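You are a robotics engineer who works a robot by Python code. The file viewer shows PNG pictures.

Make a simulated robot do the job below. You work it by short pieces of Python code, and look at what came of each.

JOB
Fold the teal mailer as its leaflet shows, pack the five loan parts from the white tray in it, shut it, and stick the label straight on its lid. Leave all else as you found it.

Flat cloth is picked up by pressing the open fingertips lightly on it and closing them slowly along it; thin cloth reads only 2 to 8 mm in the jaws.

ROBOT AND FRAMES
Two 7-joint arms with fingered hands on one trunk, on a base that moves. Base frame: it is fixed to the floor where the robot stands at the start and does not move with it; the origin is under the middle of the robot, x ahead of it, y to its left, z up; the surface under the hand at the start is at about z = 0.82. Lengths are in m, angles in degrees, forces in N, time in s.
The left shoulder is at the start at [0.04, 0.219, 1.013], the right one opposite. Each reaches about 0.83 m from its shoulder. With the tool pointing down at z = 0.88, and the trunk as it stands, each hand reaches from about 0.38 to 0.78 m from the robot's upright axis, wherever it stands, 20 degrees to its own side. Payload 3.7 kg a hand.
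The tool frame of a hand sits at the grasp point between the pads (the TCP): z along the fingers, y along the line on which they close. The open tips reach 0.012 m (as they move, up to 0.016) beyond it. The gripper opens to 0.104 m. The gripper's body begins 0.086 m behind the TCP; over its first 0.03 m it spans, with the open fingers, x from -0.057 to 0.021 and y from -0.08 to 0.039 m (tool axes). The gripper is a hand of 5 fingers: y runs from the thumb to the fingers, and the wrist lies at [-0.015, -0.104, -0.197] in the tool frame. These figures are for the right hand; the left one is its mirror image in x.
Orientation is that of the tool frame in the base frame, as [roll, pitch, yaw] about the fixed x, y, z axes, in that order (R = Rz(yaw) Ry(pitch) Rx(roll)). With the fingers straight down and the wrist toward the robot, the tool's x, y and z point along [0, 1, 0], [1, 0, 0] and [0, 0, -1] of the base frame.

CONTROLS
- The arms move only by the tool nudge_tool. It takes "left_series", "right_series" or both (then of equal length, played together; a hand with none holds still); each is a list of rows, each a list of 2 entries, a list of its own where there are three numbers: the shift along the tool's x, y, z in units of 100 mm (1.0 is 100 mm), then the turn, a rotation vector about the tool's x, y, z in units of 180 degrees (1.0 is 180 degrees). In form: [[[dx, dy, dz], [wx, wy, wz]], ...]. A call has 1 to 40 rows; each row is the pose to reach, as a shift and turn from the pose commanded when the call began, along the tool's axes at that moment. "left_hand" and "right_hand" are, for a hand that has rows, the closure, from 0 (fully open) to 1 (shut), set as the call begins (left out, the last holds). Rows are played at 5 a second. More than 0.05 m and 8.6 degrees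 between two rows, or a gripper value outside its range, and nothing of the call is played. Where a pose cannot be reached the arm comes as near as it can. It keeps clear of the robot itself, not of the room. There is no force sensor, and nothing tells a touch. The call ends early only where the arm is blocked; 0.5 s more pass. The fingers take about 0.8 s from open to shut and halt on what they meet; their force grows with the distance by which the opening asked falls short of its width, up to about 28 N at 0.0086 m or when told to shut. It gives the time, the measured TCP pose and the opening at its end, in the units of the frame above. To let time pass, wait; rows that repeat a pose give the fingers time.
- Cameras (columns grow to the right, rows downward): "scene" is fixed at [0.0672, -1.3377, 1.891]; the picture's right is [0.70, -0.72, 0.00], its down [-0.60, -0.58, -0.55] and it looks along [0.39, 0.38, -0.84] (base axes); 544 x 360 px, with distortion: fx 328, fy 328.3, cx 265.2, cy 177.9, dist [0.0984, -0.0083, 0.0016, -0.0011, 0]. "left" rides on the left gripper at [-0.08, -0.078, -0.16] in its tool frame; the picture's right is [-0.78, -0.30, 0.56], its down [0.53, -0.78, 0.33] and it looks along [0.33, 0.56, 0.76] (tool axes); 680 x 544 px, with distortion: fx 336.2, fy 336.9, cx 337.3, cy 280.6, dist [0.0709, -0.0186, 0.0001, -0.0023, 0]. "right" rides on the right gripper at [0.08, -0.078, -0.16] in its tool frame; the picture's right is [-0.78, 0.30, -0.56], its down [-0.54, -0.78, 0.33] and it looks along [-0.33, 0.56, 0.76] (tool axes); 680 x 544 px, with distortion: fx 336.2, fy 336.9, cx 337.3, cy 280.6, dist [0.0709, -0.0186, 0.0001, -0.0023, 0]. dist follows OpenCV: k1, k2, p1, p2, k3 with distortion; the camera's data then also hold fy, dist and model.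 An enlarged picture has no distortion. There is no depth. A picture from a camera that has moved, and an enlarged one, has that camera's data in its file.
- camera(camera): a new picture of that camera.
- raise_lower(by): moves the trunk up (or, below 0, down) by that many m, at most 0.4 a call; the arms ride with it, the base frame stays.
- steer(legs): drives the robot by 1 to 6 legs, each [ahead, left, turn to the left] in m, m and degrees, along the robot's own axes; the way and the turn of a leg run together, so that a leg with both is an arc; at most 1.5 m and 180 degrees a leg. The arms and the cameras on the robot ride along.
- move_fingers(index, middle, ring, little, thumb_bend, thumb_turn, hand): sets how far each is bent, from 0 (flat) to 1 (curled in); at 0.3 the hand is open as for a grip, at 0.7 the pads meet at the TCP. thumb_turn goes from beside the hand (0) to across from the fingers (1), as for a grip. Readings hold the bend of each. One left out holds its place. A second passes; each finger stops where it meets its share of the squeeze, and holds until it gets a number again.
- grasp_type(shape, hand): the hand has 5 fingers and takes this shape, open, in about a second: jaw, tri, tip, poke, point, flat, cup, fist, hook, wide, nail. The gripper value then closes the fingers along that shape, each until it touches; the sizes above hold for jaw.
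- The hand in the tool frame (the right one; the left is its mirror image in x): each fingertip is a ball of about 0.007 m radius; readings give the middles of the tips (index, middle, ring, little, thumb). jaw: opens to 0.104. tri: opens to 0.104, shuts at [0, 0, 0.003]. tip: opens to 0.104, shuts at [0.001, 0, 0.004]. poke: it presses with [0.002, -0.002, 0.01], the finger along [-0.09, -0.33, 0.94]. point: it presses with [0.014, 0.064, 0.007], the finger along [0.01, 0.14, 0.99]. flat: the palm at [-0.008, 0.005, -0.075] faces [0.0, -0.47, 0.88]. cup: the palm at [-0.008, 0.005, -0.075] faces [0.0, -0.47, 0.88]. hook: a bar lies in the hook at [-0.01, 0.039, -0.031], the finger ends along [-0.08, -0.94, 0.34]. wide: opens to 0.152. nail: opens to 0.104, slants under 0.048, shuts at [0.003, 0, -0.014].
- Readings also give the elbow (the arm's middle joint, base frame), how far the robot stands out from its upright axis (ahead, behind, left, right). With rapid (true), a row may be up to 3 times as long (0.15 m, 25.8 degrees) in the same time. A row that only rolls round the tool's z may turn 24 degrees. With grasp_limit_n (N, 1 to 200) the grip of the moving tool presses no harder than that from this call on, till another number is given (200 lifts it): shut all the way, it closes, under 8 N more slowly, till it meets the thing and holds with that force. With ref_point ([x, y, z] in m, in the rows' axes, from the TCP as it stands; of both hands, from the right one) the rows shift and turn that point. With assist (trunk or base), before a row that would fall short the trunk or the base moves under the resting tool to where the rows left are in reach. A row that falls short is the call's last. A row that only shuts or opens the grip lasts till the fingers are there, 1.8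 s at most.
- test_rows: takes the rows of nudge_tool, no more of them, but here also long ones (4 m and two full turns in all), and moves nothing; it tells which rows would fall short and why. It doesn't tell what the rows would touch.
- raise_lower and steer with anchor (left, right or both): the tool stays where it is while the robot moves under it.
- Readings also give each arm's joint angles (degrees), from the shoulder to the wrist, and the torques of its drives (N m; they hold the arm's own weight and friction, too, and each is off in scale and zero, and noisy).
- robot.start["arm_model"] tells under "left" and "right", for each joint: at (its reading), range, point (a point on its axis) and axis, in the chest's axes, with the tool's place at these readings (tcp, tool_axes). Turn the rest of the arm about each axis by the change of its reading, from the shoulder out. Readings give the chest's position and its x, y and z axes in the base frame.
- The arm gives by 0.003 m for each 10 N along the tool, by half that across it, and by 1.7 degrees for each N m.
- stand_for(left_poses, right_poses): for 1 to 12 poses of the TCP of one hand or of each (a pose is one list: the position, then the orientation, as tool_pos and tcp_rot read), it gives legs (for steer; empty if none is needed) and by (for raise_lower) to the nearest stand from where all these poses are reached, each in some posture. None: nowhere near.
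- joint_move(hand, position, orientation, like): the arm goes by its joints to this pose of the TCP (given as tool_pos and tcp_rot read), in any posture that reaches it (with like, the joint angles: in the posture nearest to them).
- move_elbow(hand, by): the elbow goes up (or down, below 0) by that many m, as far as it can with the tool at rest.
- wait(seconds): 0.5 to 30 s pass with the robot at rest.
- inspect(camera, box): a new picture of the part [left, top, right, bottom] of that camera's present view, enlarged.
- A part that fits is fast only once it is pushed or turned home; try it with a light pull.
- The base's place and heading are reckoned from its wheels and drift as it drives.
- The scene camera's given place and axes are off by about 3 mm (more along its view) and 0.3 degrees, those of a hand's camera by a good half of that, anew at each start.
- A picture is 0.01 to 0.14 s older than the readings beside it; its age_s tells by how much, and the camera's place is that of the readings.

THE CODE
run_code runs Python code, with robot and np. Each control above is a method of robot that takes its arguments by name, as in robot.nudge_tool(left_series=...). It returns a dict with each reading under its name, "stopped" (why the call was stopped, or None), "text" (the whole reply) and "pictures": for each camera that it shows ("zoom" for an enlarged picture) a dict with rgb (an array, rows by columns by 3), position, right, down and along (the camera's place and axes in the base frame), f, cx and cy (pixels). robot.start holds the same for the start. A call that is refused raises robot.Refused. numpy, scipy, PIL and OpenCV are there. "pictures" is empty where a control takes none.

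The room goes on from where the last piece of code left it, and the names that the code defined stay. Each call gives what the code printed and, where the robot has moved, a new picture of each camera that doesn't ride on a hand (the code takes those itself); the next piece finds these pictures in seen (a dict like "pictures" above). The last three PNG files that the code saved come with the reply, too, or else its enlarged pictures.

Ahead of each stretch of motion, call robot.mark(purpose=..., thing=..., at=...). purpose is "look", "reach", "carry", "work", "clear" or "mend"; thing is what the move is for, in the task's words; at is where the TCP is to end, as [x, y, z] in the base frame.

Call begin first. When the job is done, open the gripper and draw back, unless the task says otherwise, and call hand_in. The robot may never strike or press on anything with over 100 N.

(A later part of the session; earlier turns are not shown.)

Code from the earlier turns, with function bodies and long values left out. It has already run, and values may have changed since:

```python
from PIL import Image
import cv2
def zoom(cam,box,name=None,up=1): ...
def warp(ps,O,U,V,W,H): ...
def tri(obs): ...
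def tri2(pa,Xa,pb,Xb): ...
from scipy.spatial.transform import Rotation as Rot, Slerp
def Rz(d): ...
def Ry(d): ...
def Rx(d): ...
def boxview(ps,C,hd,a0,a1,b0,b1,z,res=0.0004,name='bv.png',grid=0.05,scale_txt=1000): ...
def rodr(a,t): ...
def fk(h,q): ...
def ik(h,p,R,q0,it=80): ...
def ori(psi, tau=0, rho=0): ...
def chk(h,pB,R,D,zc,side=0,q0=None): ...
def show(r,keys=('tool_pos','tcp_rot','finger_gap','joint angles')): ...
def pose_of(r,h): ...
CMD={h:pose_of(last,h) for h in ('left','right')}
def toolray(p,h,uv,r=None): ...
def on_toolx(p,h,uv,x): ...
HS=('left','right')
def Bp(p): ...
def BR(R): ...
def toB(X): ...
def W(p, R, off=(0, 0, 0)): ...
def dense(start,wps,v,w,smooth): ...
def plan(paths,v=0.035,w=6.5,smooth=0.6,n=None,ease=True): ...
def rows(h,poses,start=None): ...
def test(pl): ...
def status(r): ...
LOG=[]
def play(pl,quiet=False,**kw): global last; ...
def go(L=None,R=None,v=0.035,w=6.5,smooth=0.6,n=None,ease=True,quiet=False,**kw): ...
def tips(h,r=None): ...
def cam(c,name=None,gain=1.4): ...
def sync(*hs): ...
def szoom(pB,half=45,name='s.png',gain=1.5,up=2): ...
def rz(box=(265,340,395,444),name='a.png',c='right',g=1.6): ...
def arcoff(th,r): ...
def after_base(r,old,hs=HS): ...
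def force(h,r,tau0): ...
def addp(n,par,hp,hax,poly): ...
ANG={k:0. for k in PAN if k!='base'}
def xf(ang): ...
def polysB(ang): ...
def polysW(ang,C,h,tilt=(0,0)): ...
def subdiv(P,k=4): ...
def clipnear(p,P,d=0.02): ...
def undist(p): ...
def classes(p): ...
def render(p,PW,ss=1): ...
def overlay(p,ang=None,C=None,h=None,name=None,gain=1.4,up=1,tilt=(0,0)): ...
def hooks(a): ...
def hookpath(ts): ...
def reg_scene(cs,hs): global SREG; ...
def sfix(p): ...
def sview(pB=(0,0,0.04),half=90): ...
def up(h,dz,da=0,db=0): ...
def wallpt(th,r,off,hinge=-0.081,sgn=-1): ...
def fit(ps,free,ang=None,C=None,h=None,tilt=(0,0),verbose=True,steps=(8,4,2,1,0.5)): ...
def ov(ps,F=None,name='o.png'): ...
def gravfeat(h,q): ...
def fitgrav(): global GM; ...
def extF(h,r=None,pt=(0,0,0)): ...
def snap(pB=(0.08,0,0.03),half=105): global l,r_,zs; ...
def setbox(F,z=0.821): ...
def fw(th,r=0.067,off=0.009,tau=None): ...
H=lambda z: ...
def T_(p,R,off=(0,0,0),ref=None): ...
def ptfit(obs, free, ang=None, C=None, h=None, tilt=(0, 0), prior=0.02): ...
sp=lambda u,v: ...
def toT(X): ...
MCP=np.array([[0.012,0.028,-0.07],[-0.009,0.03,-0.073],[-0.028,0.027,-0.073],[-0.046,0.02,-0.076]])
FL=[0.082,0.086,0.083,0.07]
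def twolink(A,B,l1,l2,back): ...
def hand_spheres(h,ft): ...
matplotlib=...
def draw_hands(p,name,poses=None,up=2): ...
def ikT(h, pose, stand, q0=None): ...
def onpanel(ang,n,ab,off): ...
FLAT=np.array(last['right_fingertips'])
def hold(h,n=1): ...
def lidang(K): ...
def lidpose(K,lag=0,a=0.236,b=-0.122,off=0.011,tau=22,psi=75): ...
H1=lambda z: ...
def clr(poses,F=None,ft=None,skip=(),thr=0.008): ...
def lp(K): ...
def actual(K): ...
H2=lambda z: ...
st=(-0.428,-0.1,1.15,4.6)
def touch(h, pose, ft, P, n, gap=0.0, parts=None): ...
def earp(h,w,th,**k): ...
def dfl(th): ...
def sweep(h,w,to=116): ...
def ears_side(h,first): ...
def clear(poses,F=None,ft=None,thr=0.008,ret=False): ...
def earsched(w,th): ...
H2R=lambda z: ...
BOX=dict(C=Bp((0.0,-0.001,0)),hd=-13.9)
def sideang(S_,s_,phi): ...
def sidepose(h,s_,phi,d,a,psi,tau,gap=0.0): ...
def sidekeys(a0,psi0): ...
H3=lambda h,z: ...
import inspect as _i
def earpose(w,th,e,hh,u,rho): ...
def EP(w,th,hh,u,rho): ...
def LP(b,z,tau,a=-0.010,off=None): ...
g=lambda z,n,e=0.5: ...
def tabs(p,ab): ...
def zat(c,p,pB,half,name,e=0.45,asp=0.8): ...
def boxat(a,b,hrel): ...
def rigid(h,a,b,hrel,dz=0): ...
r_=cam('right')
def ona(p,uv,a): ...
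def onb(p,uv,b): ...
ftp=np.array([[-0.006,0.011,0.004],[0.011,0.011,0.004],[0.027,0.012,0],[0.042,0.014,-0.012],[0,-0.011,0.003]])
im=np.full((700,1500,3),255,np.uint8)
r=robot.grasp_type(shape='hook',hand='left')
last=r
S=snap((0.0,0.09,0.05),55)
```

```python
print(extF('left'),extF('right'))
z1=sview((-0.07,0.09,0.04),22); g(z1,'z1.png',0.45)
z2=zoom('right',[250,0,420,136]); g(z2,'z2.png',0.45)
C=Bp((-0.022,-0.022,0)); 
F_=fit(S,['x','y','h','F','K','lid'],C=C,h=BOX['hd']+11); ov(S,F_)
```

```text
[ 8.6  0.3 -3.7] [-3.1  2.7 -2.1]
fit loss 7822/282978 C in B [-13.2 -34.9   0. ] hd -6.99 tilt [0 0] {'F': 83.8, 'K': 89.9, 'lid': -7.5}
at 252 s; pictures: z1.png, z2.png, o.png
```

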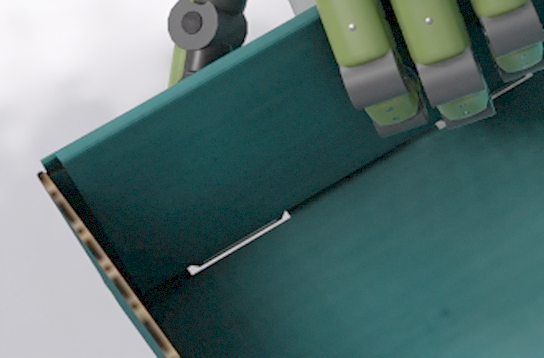

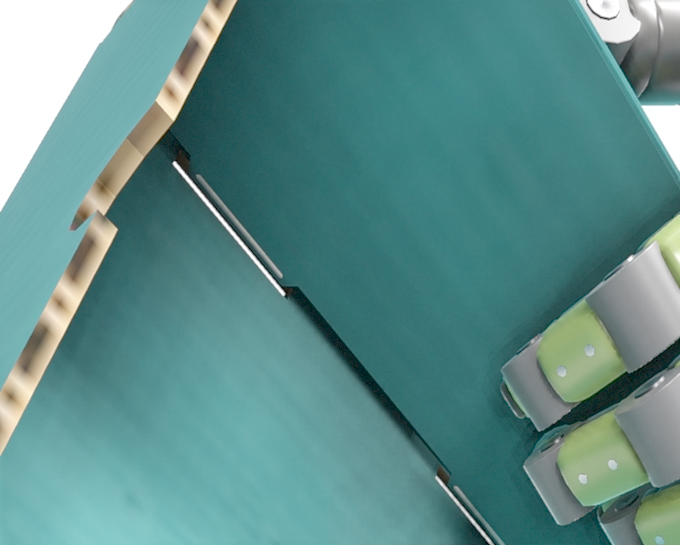

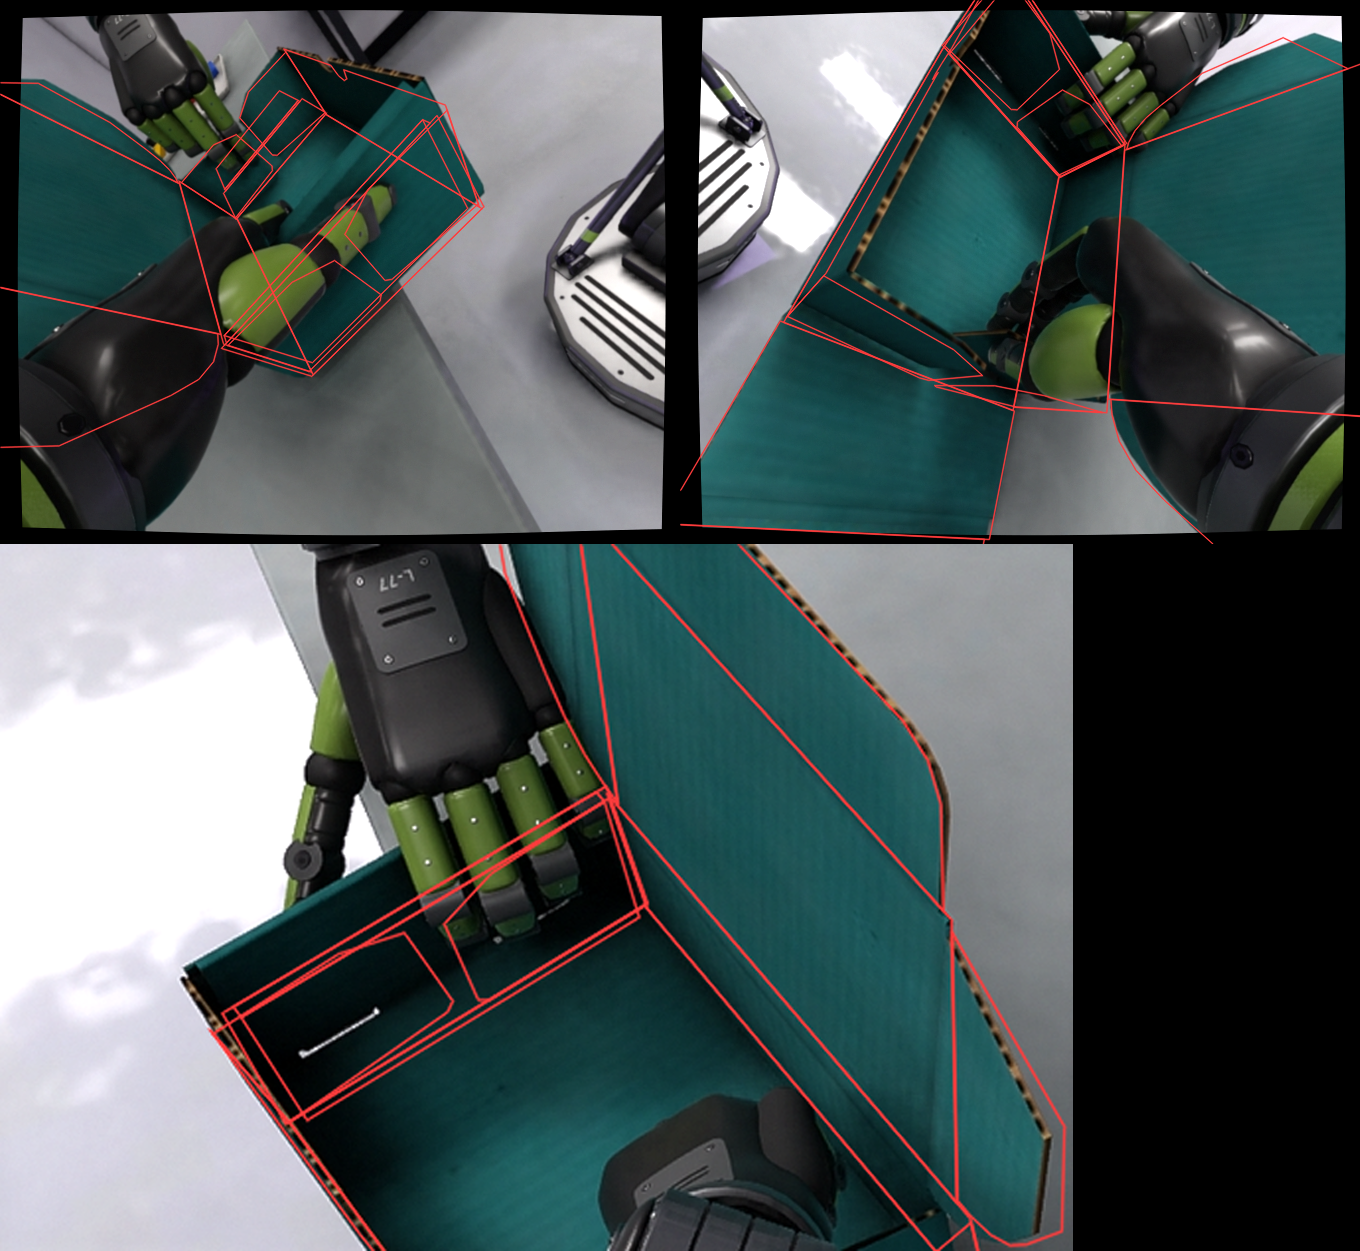

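```python
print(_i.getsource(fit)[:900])
best=None
for t0 in ((0,0),(0,5),(6,3),(-5,5)):
    an=dict(ANG); an.update(F=88,K=88,lid=0,eKR=105)
    Fx=fit(S,['x','y','z','h','p','q','F','K','lid'],ang=an,C=Bp((-0.018,-0.03,0.008)),h=BOX['hd']+11,tilt=t0)
    if best is None: best=[]
    best.append(Fx)
```

```text
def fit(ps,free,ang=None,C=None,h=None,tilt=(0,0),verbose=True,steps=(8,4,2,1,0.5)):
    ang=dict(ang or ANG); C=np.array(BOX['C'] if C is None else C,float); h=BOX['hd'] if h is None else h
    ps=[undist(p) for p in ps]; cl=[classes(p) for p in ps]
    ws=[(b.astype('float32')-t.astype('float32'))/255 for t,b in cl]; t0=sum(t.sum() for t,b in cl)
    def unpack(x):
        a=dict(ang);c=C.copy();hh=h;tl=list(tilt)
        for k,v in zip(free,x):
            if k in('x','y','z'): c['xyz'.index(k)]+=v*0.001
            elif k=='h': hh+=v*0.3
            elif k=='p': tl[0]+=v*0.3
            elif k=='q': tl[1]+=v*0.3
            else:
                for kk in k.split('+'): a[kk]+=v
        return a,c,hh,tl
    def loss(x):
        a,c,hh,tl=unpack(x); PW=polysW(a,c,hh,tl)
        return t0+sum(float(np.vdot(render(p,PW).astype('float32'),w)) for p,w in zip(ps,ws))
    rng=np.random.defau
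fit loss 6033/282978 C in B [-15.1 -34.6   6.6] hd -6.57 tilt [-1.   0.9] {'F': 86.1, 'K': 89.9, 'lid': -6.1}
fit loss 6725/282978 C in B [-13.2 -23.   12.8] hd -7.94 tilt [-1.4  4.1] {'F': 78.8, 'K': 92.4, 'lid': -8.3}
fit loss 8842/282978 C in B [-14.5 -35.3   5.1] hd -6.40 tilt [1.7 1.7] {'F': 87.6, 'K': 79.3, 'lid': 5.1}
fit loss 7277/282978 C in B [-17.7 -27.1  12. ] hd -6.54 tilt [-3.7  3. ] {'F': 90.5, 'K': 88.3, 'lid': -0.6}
at 252 s; pictures: none, as the robot has not moved
```

```python
g(S[0],'z1.png',0.6); g(S[1],'z2.png',0.6); zs2=sview((0,-0.08,0.05),85); g(zs2,'z3.png',0.6)
```

```text
at 252 s; pictures: z1.png, z2.png, z3.png
```

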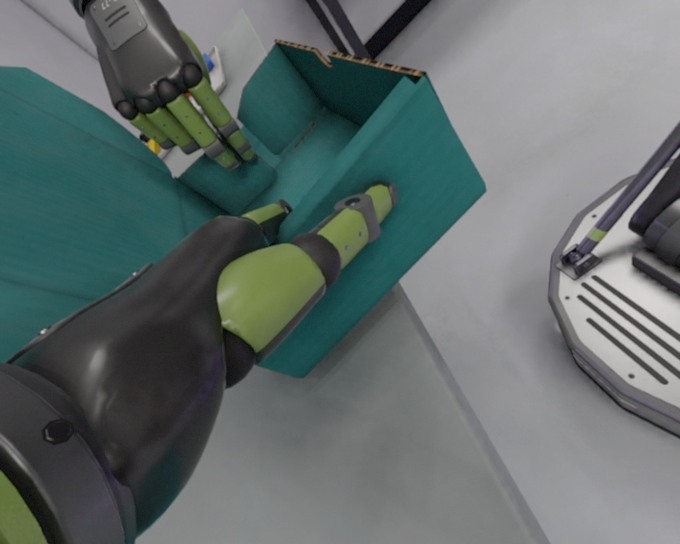

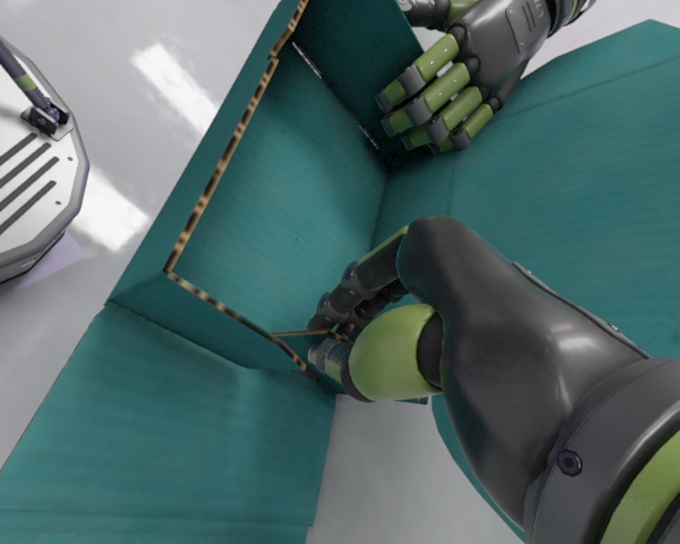

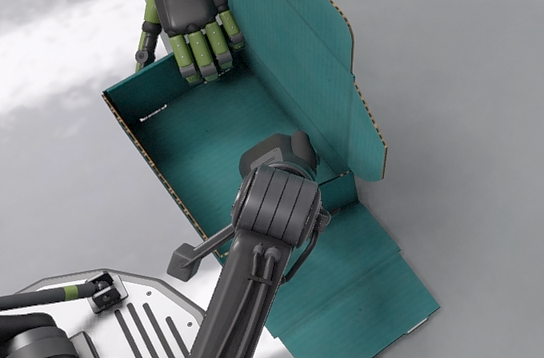

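```python
obs=[(S[0],'base',(-82.5,125.5),(486,190)),(S[0],'base',(82.5,125.5),(303,377)),(S[0],'F',(-159,122),(426,73)),(S[0],'F',(-159,-122),(277,41)),
(S[1],'F',(-159,-122),(166,270)),(S[1],'base',(-82,-123),(107,302)),(S[1],'base',(81,118),(388,174)),(S[1],'sR',(82.5,-203.5),(313,525)),(S[1],'base',(82.5,-124.5),(335,395)),(S[1],'lid',(159,-114),(432,397)),
(zs2,'F',(-159,122),(103,94)),(zs2,'iR',(75.5,-285.5),(441,307)),(zs2,'sR',(82.5,-203.5),(398,252)),(zs2,'tuck',(318,-114),(353,76))]
an=dict(ANG); an.update(F=88,K=88,lid=0,eKR=105)
Fx=ptfit(obs,['x','y','z','h','p','q','F','K','lid','sR'],ang=an,C=Bp((-0.018,-0.03,0.008)),h=BOX['hd']+11)
ov([S[0],S[1],zs2],Fx)
PW=polysW(*Fx); print(np.round(toT(PW['base'])*1000))
Rb=Rz(Fx[2])@Ry(-Fx[3][0])@Rx(Fx[3][1])
for h in HS:
    p,R=pose_of(last,h); print(h,np.round((p+np.array(last[h+'_fingertips'])@R.T-Fx[1])@Rb*1000).tolist())
print(clr({h:pose_of(last,h) for h in HS},F=Fx,thr=0.005))
```

```text
res mm [2.4 2.9 1.  2.9 4.2 4.4 6.7 3.7 2.7 1.3 4.2 2.3 6.4 3.7] C in B [-17.7 -26.4  10.8] hd -7.48 tilt [-2.3  3.2] {'F': 86.6, 'K': 86.0, 'lid': 1.1, 'sR': 7.2}
[[-100. -310.    8.]
 [  60. -283.    2.]
 [  19.  -38.   16.]
 [-140.  -65.   22.]]
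left [[17.0, 108.0, 40.0], [36.0, 105.0, 35.0], [54.0, 107.0, 39.0], [73.0, 109.0, 54.0], [-35.0, 127.0, 60.0]]
right [[11.0, -101.0, 43.0], [26.0, -106.0, 48.0], [21.0, -112.0, 120.0], [30.0, -114.0, 128.0], [15.0, -115.0, 47.0]]
l.little/K:3 l.thumb/eFL:-4 l.little/eKL:5 l.index/sL:0 l.thumb/sL:-6 l.index/rL:-3 l.middle/rL:1 l.ring/rL:2 l.index/iL:-3 l.middle/iL:1 l.ring/iL:2 l.little/iL:1 l.thumb/iL:0 l.palm/wL:-3 l.little/wL:4 r.thumb/eFR:4 r.index/eKR:-7 r.middle/eKR:-8 r.thumb/eKR:2
at 252 s; pictures: o.png
```

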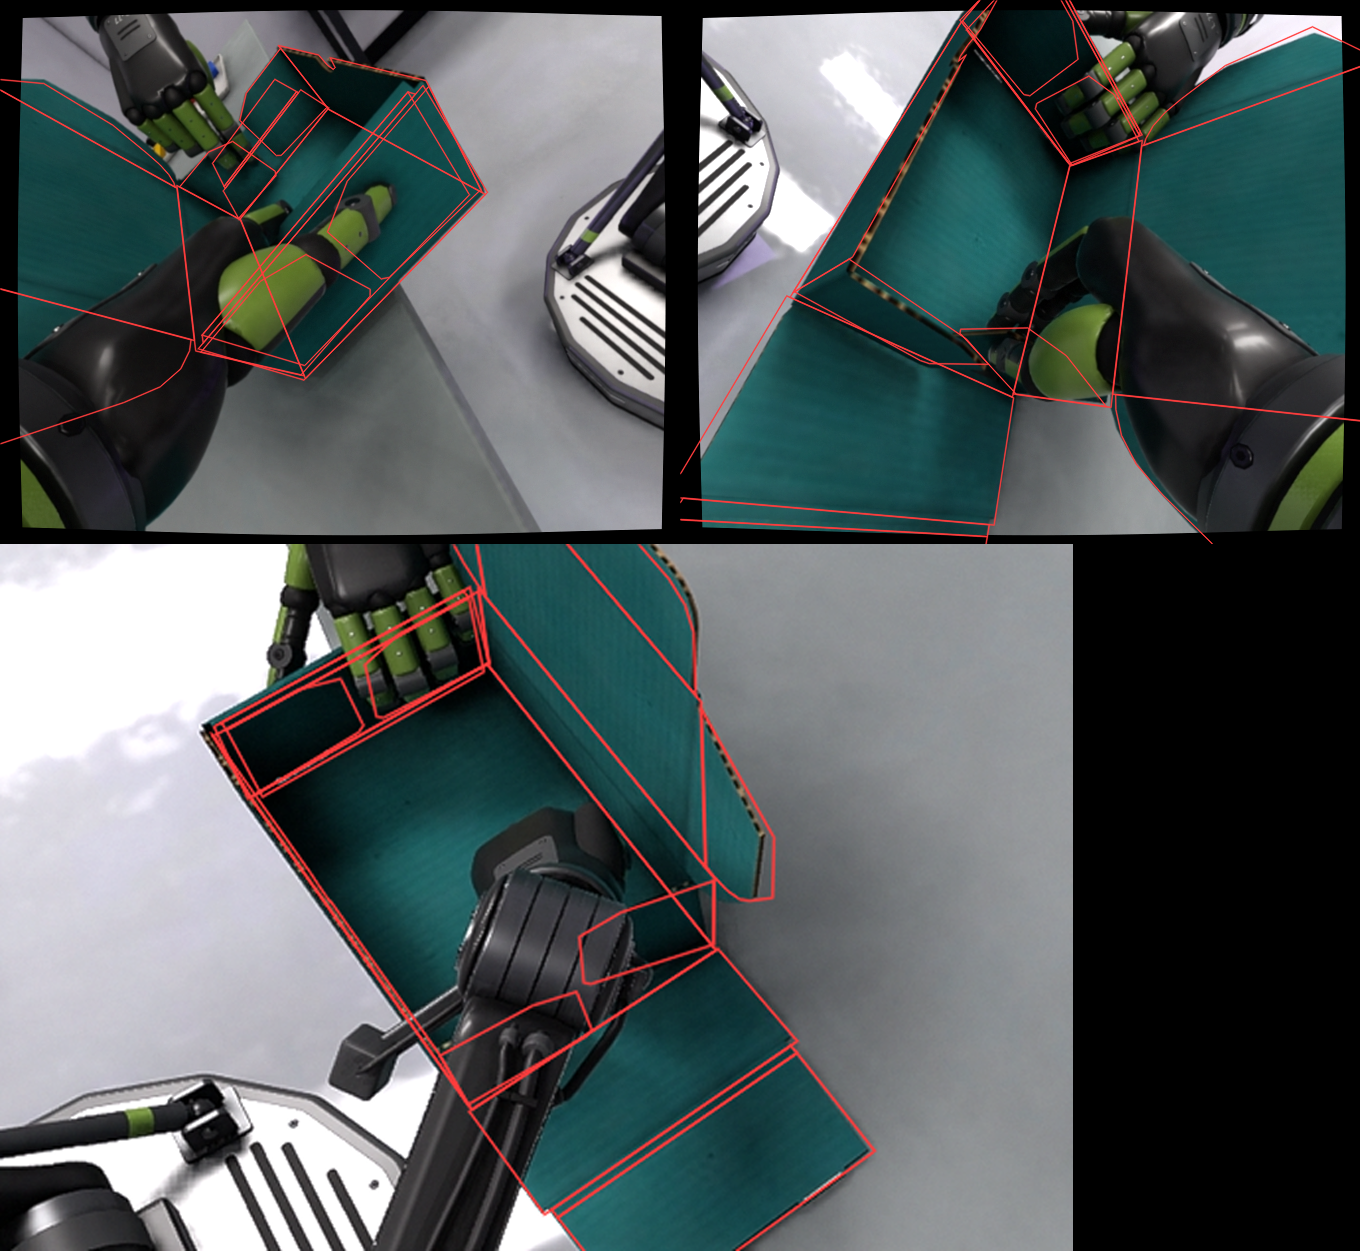

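```python
p,R=pose_of(last,'left'); Rd=Rz(BOX['hd'])@Rb.T
back=(BOX['C']+Rd@(p-Fx[1]),Rd@R); print(np.round(toB(back[0])*1000,1))
mid=((CMD['left'][0]+back[0])/2+[0,0,0.005],Rot.from_matrix([CMD['left'][1],back[1]]).mean().as_matrix())
pl=plan({'left':[mid,back]},v=0.014,w=3); print(len(pl['left']),test(pl)[:60])
robot.mark(purpose='mend',thing='teal mailer, shoved aside by the thumb',at=list(map(float,back[0])))
r=play(pl); print(extF('left'),extF('right'))
S=snap((0.0,0.0,0.05),80); F_=fit(S,['x','y','z','h','p','q','F','K','lid']); ov(S,F_)
z1=sview((-0.03,0.115,0.04),25); g(z1,'z1.png',0.45)
z2=zoom('right',[280,20,480,190]); g(z2,'z2.png',0.45)
```

```text
[ 35.5 145.   20.2]
6 every row is in reach
left fingertips at the last pose, as n
t=254.1 
  l B [ 31.4 142.8  22.5] err [-4.1 -2.2  2.3] 4.3deg gap 0.0393 q [ 46  25 -43  85  90 -88 -72] elb z 0.9586
  r B [  22.1 -131.3   52.7] err [ 3.7 -1.3 -0.6] 0.9deg gap 0.0 q [ 31  61 -34 117  88 -67 -53] elb z 1.0167
[14.4  3.3 -2.5] [-6.3 -0.3  0.2]
fit loss 5830/230597 C in B [8.3 4.  2.5] hd -17.54 tilt [ 0.5 -0.6] {'F': 81.4, 'K': 90.7, 'lid': -5.2}
at 254 s; pictures: scene, o.png, z1.png, z2.png
```

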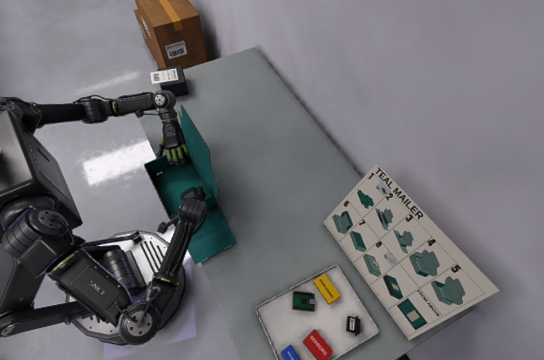

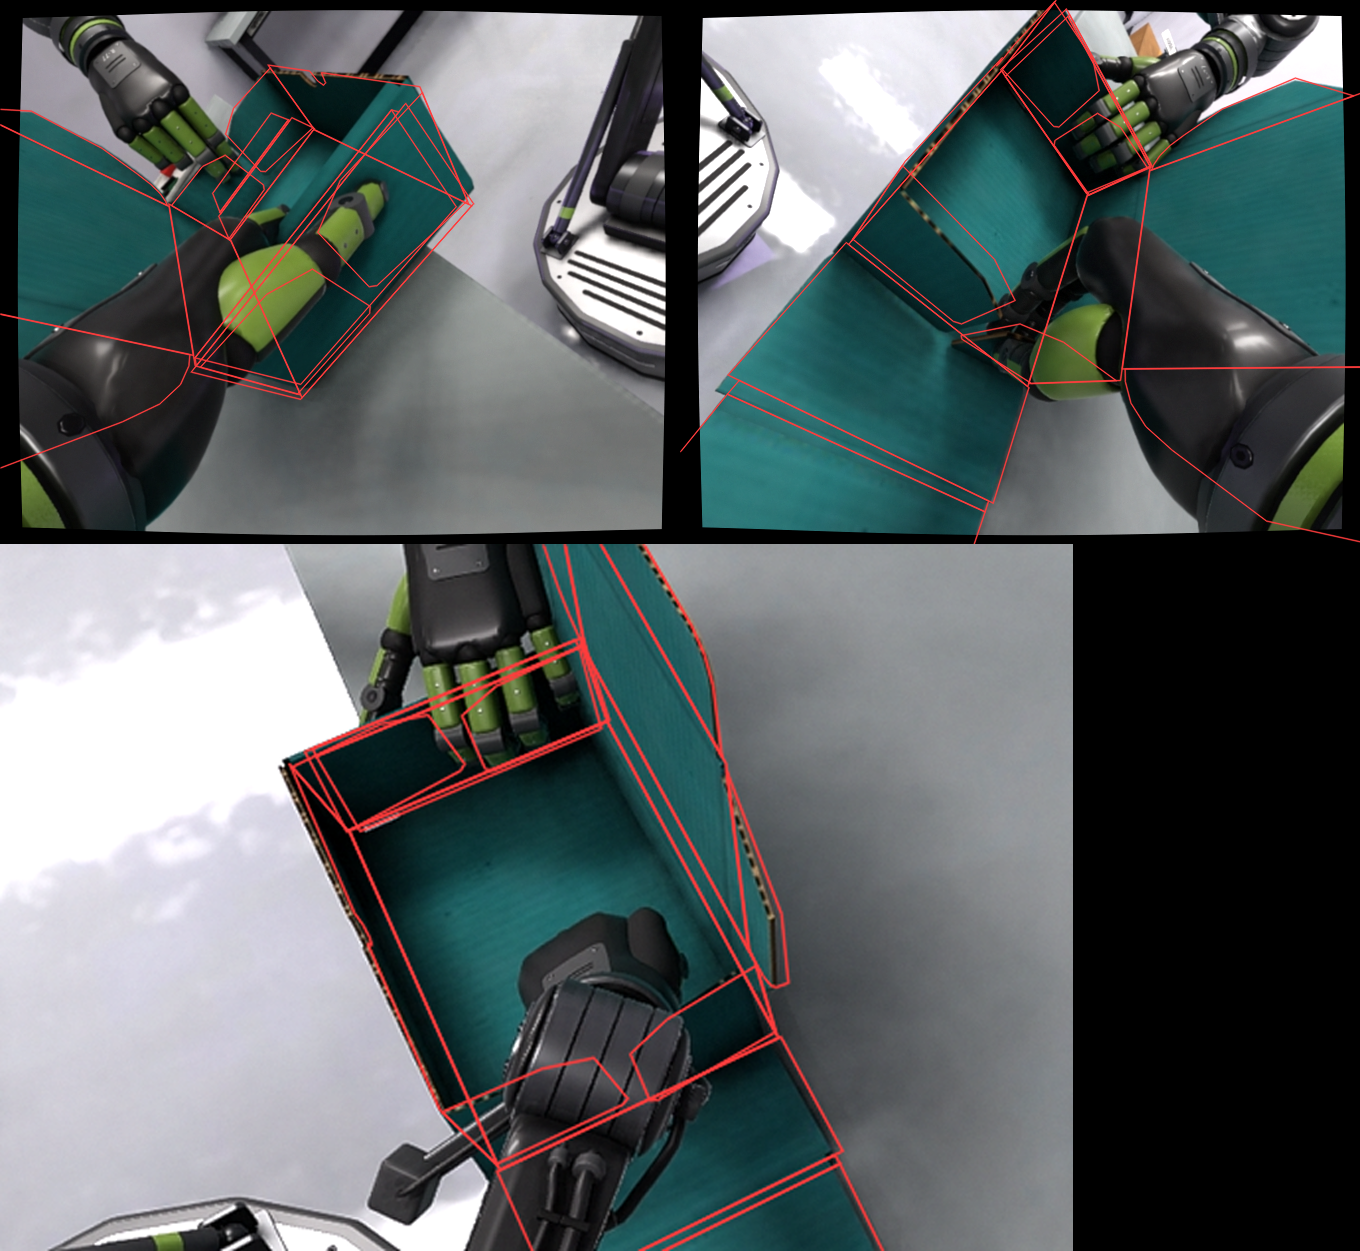

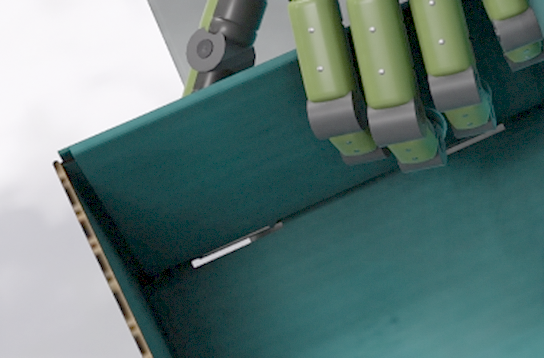

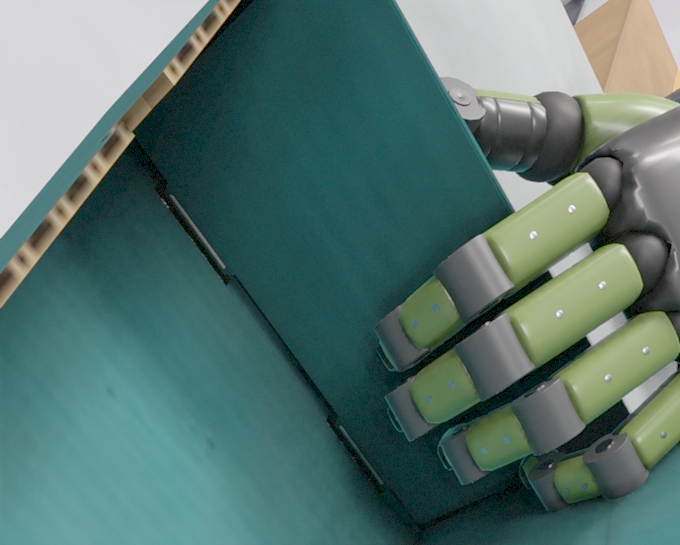

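```python
robot.mark(purpose='clear',thing='left wall of the teal mailer',at=list(map(float,CMD['left'][0])))
r=robot.grasp_type(shape='jaw',hand='left'); last=r; LOG.append(r); status(r); print(np.round(tips('left')*1000).tolist(),extF('left'),extF('right'))
S=snap((0.0,0.0,0.05),80); F_=fit(S,['x','y','h','F','K','lid']); ov(S,F_)
z1=sview((-0.03,0.115,0.04),25); g(z1,'z1.png',0.45)
z2=zoom('right',[280,20,480,190]); g(z2,'z2.png',0.45)
```

```text
t=255.0 
  l B [ 35.9 144.6  22.1] err [ 0.3 -0.4  1.9] 0.3deg gap 0.0966 q [ 46  26 -43  86  88 -87 -68] elb z 0.9566
  r B [  19.7 -131.    53.3] err [ 1.3 -1.   0. ] 0.9deg gap 0.0 q [ 31  61 -34 117  88 -68 -53] elb z 1.0182
[[17.0, 88.0, 27.0], [34.0, 86.0, 28.0], [49.0, 83.0, 31.0], [66.0, 85.0, 50.0], [44.0, 197.0, 11.0]] [ 1.8  1.8 -4.9] [ 1.6 -1.  -0.9]
fit loss 3227/247164 C in B [1.8 6.5 0. ] hd -19.10 tilt [0 0] {'F': 87.7, 'K': 85.6, 'lid': 2.5}
at 255 s; pictures: scene, o.png, z1.png, z2.png
```

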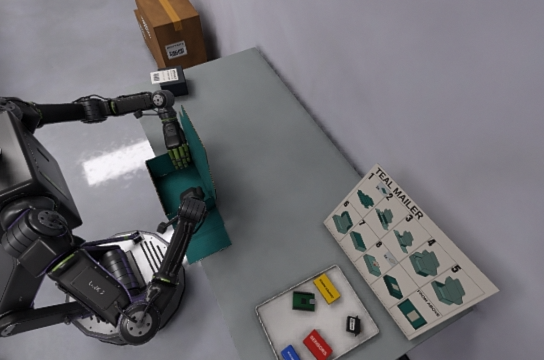

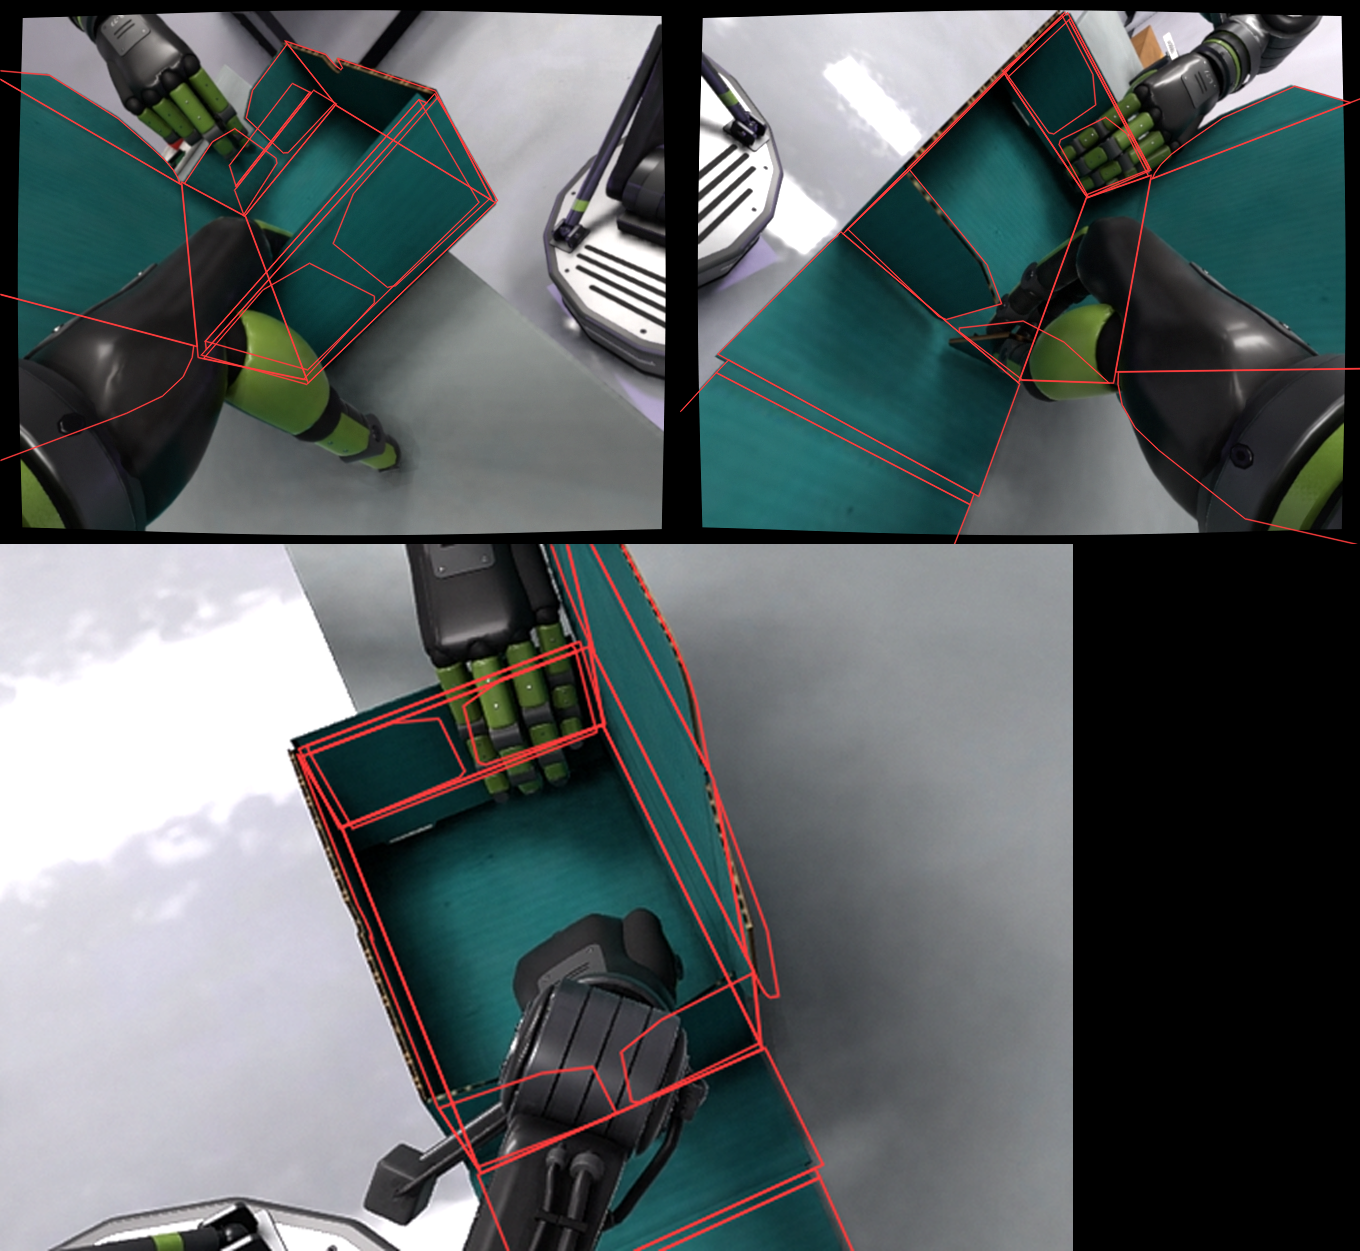

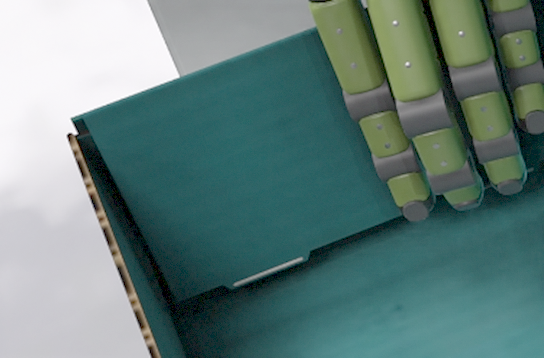

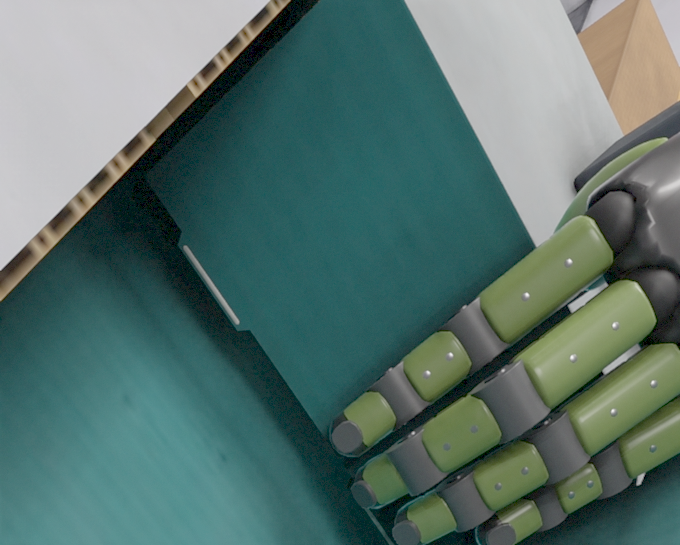

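```python
setbox((dict(F=88,K=86,lid=2),F_[1],F_[2]))
for nm,a,b in (('tab front end',(186,248),(234,285)),('tab rear end',(238,323),(302,259)),('panel corner',(148,178),(178,302))):
    X,e=tri([(z2,a),(z1,b)]); print(nm,np.round(toB(X)*1000,1),np.round(e,4))
print(np.round(tips('left')*1000).tolist())
an=dict(ANG);an.update(sL=87,rL=55,iL=100)
print(clr({'left':pose_of(last,'left')},F=(an,BOX['C'],BOX['hd'],(0,0)),thr=0.008))
za=zat('left',S[0],(-0.078,0.122,0.08),28,'z1.png',0.5)
zb=sview((-0.078,0.122,0.078),7); g(zb,'z2.png',0.5)
zc=zoom('right',[330,0,400,56]); g(zc,'z3.png',0.5)
print(toB(S[0]['position']))
```

```text
tab front end [-57.4  93.9   9.2] [0.0013 0.0013]
tab rear end [-32.5  92.5  10.3] [0.0013 0.0013]
panel corner [-77.3  94.9  11. ] [0.0011 0.0011]
[[14.0, 82.0, 27.0], [31.0, 80.0, 28.0], [46.0, 77.0, 31.0], [64.0, 79.0, 50.0], [40.0, 191.0, 11.0]]
l.little/lid:7 l.index/eKL:8 l.index/sL:5 l.palm/rL:6 l.index/rL:0 l.middle/rL:6 l.ring/rL:7 l.little/rL:8 l.palm/iL:6 l.index/iL:-1 l.middle/iL:4 l.ring/iL:7 l.little/iL:8 l.palm/wL:-1 l.little/wL:6 l.thumb/table:3
[-0.0343  0.2539  0.1659]
at 255 s; pictures: z1.png, z2.png, z3.png
```

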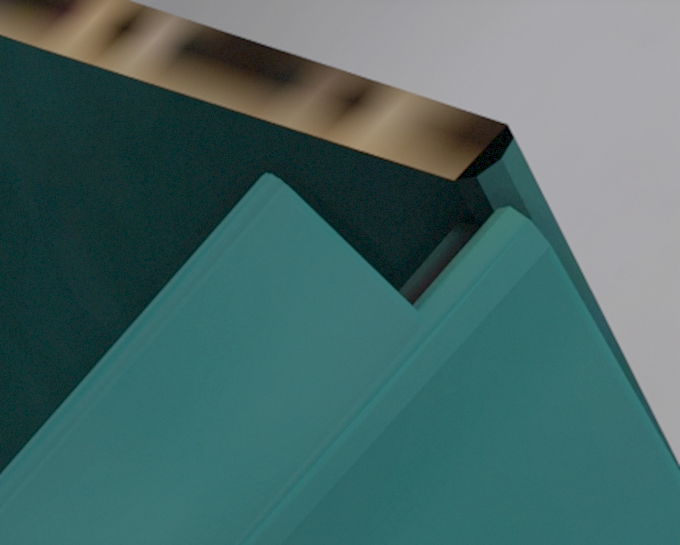

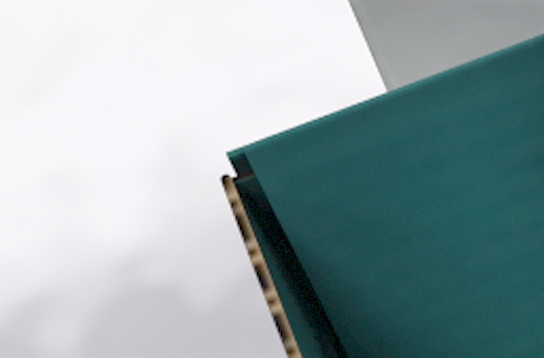

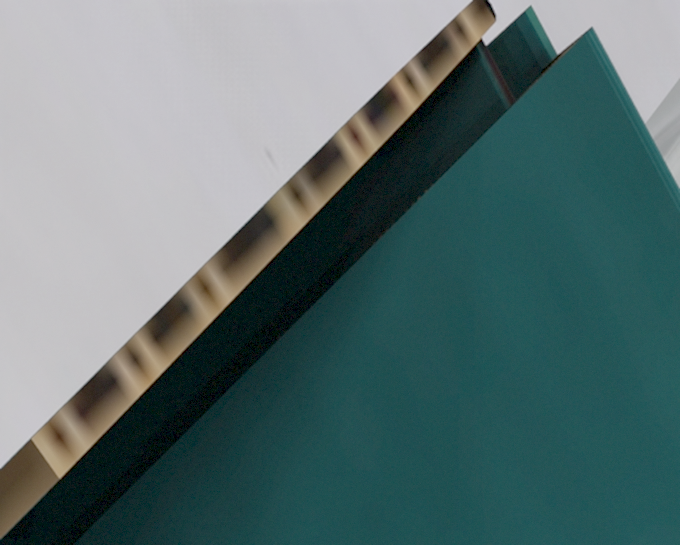

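```python
print(FLAT)
ANG.update(sL=88,rL=58,iL=104)
FL_=np.array(FLAT)*[-1,1,1] if np.array(FLAT)[0,0]>0 else np.array(FLAT)
d=(np.array(FLAT)[:3]-MCP[:3]).mean(0); print('finger dir',np.degrees(np.arctan2(d[1],d[2])))
for r0 in LOG:
    if r0['left_shape']=='flat' or r0['right_shape']=='flat':
        h='left' if r0['left_shape']=='flat' else 'right'; print(h,r0[h+'_fingertips'],r0[h+'_bend'],r0[h+'_finger_gap']); break
```

```text
[[ 0.0129  0.0956 -0.0251]
 [-0.0117  0.1055 -0.019 ]
 [-0.0326  0.0971 -0.0237]
 [-0.0539  0.0735 -0.032 ]
 [ 0.0412  0.0559 -0.047 ]]
finger dir 55.19598824728679
right [[0.0129, 0.0956, -0.0251], [-0.011, 0.106, -0.02], [-0.0326, 0.0971, -0.0237], [-0.0539, 0.0735, -0.032], [0.0398, 0.0568, -0.0468]] [0.0, 0.0, 0.0, 0.03, 0.32, 0.0] 0.096
at 255 s; pictures: none, as the robot has not moved
```

```python
CP=np.array([0.012,0.032,-0.059])
def FP(b,z,tau=29,a=0.018): return W((a,b,z),ori(-90,tau),CP)
p,R=CMD['left']
w=[(p+Rz(BOX['hd'])@[-0.012,-0.003,0.03],R),W((0.01,0.128,0.088),ori(-93,12)),FP(0.1395,0.145)]
pl=plan({'left':w},v=0.03); print(len(pl['left']),test(pl)[:60])
for p_ in pl['left']: print(np.round(toB(p_[0])*1000),clr({'left':p_},thr=0.008))
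def roll(pose,al,b0=0.1255):
    Rd=BR(Rx(-al))@Rz(BOX['hd']).T; c=Bp((0,b0,0)); return (c+Rd@(pose[0]-c),Rd@pose[1])
R_hold=CMD['right']
print(ikT('right',roll(R_hold,14),st)); print(ikT('left',FP(0.1395,0.06),st))
```

```text
7 every row is in reach
left fingertips at the last pose, as n
[ 27. 137.  34.] l.index/rL:6 l.index/iL:6 l.palm/wL:2
[ 19. 134.  57.] 
[ 13. 131.  76.] 
[ 10. 131.  84.] 
[  8. 134.  83.] 
[  7. 137.  79.] 
[  6. 139.  78.] 
err 0.000 mg  24 q [ 75  60 -72 120  88 -72 -34] elbz 1.11 wrist [ 0.38 -0.24  1.15]
err 0.000 mg  41 q [ 31  30 -35  86 103 -74 -75] elbz 0.92 wrist [0.46 0.25 0.94]
at 255 s; pictures: scene
```

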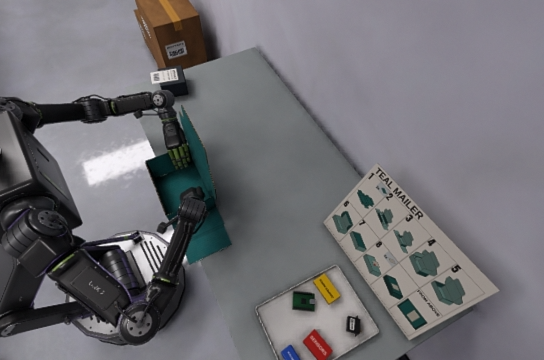

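```python
robot.mark(purpose='mend',thing='ridge of the left wall of the teal mailer',at=list(map(float,FP(0.1395,0.075)[0])))
r=play(pl)
r=robot.move_fingers(index=0,middle=0,ring=0,little=0,thumb_bend=0,thumb_turn=0,hand='left'); last=r; LOG.append(r); status(r)
print(r['left_fingertips'],r['left_bend']); print(np.round(tips('left')*1000).tolist(),extF('left'))
S=snap((0.0,0.05,0.07),75); F_=fit(S,['x','y','h','F','K','lid']); ov(S,F_)
```

```text
t=257.6 
  l B [  6.3 140.1  80.9] err [0.3 1.3 3. ] 0.3deg gap 0.1008 q [ 35  31 -29  96 103 -79 -61] elb z 0.9318
  r B [  19.7 -137.1   53.3] err [ 1.7 -0.9  0. ] 0.9deg gap 0.0 q [ 31  61 -34 117  88 -68 -53] elb z 1.0168
t=258.9 
  l B [  6.3 140.1  80.9] err [0.3 1.3 3. ] 0.3deg gap 0.142 q [ 35  31 -29  96 103 -79 -61] elb z 0.9318
  r B [  19.8 -137.1   53.3] err [ 1.8 -0.9  0. ] 0.9deg gap 0.0 q [ 31  61 -34 117  88 -68 -53] elb z 1.0168
[[-0.0093, 0.0721, -0.0031], [0.0106, 0.0997, -0.0144], [0.0328, 0.0978, -0.0242], [0.049, 0.0627, -0.023], [-0.0548, -0.0774, -0.0202]] [0.2, 0.05, 0.0, 0.2, 0.03, 0.65]
[[-3.0, 79.0, 119.0], [17.0, 60.0, 142.0], [39.0, 67.0, 150.0], [55.0, 97.0, 132.0], [-49.0, 217.0, 61.0]] [ 2.2  0.8 -2.9]
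fit loss 3983/244652 C in B [ 1.8 -0.5  0. ] hd -19.78 tilt [0 0] {'F': 86.6, 'K': 87.1, 'lid': 0.4}
at 259 s; pictures: scene, o.png
```

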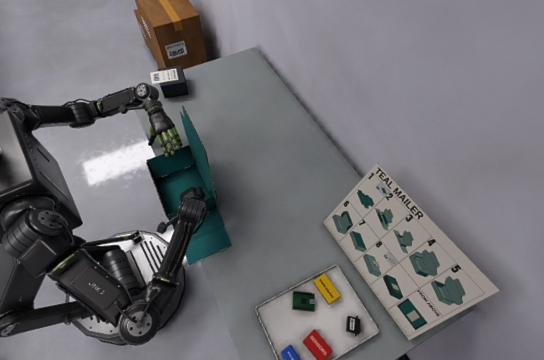

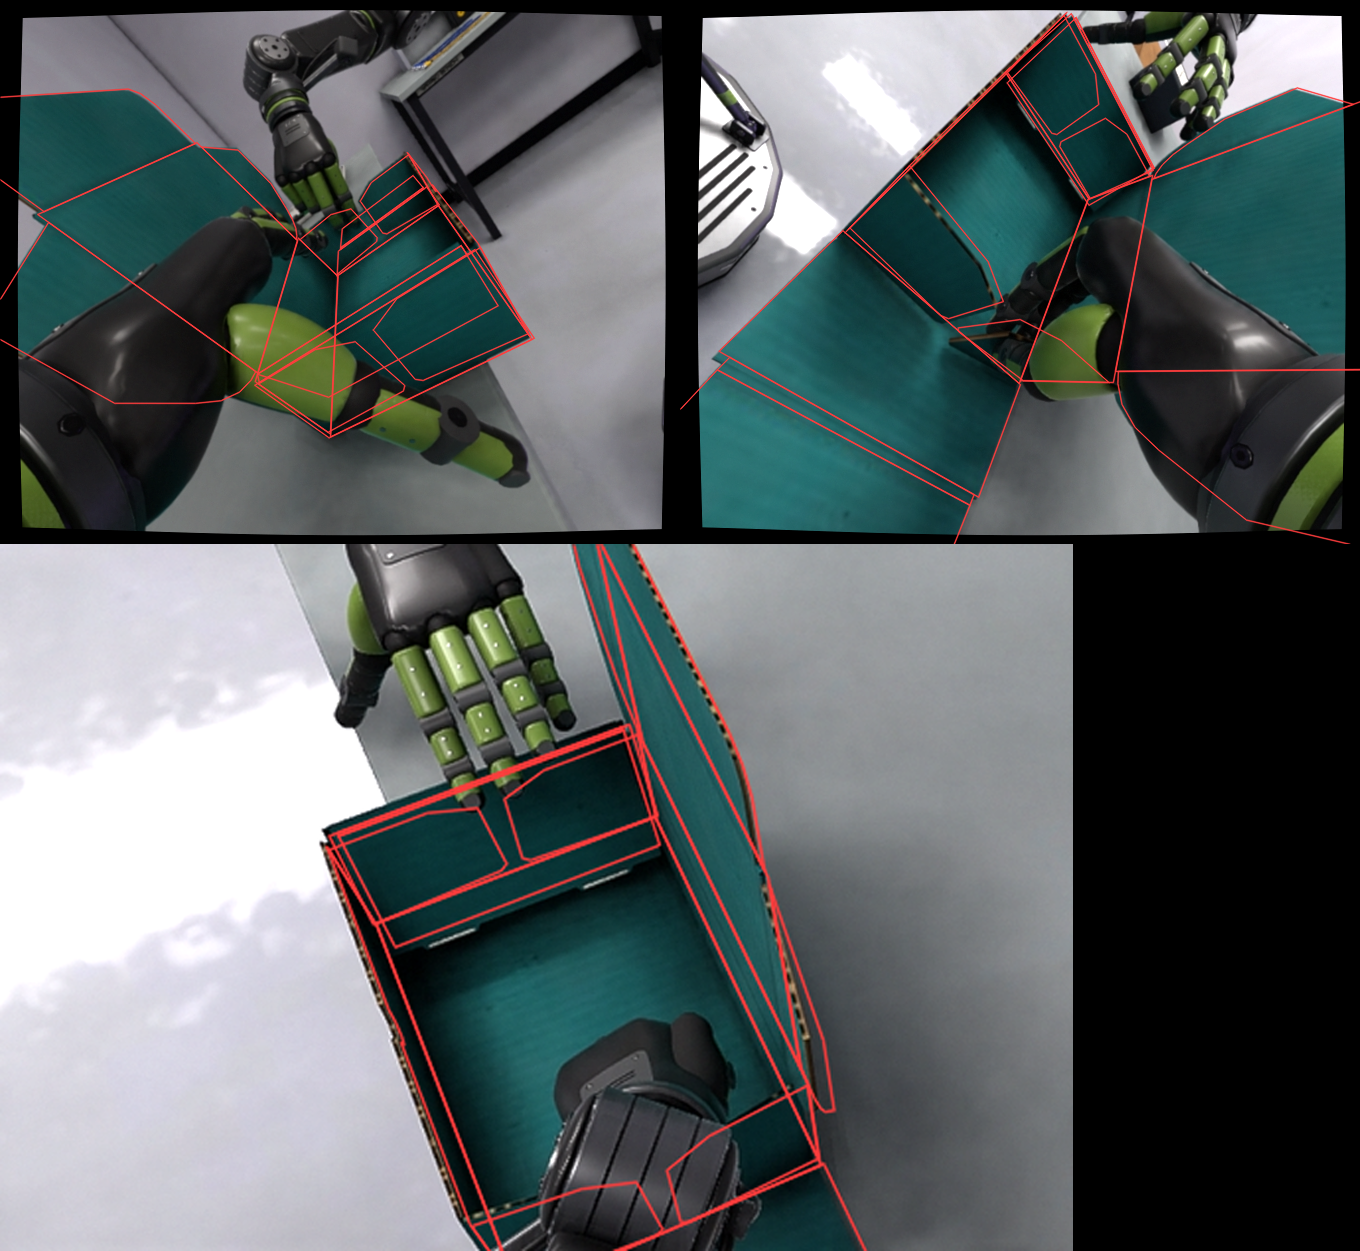

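```python
r=robot.wait(seconds=0.5); last=r; print(r['left_fingertips'],r['left_bend']); print(np.round(tips('left')*1000).tolist(),extF('left'))
S=snap((0.0,0.08,0.07),50); g(S[0],'z1.png',0.6); g(S[2],'z2.png',0.6)
```

```text
[[-0.0099, 0.076, -0.0072], [0.0112, 0.1054, -0.0198], [0.0312, 0.0985, -0.0241], [0.0501, 0.0652, -0.0251], [-0.0739, -0.0702, -0.0314]] [0.16, 0.0, 0.0, 0.17, 0.07, 0.45]
[[-3.0, 77.0, 124.0], [18.0, 58.0, 150.0], [38.0, 66.0, 150.0], [56.0, 96.0, 135.0], [-68.0, 216.0, 74.0]] [ 1.9  0.3 -2.2]
at 259 s; pictures: scene, z1.png, z2.png
```

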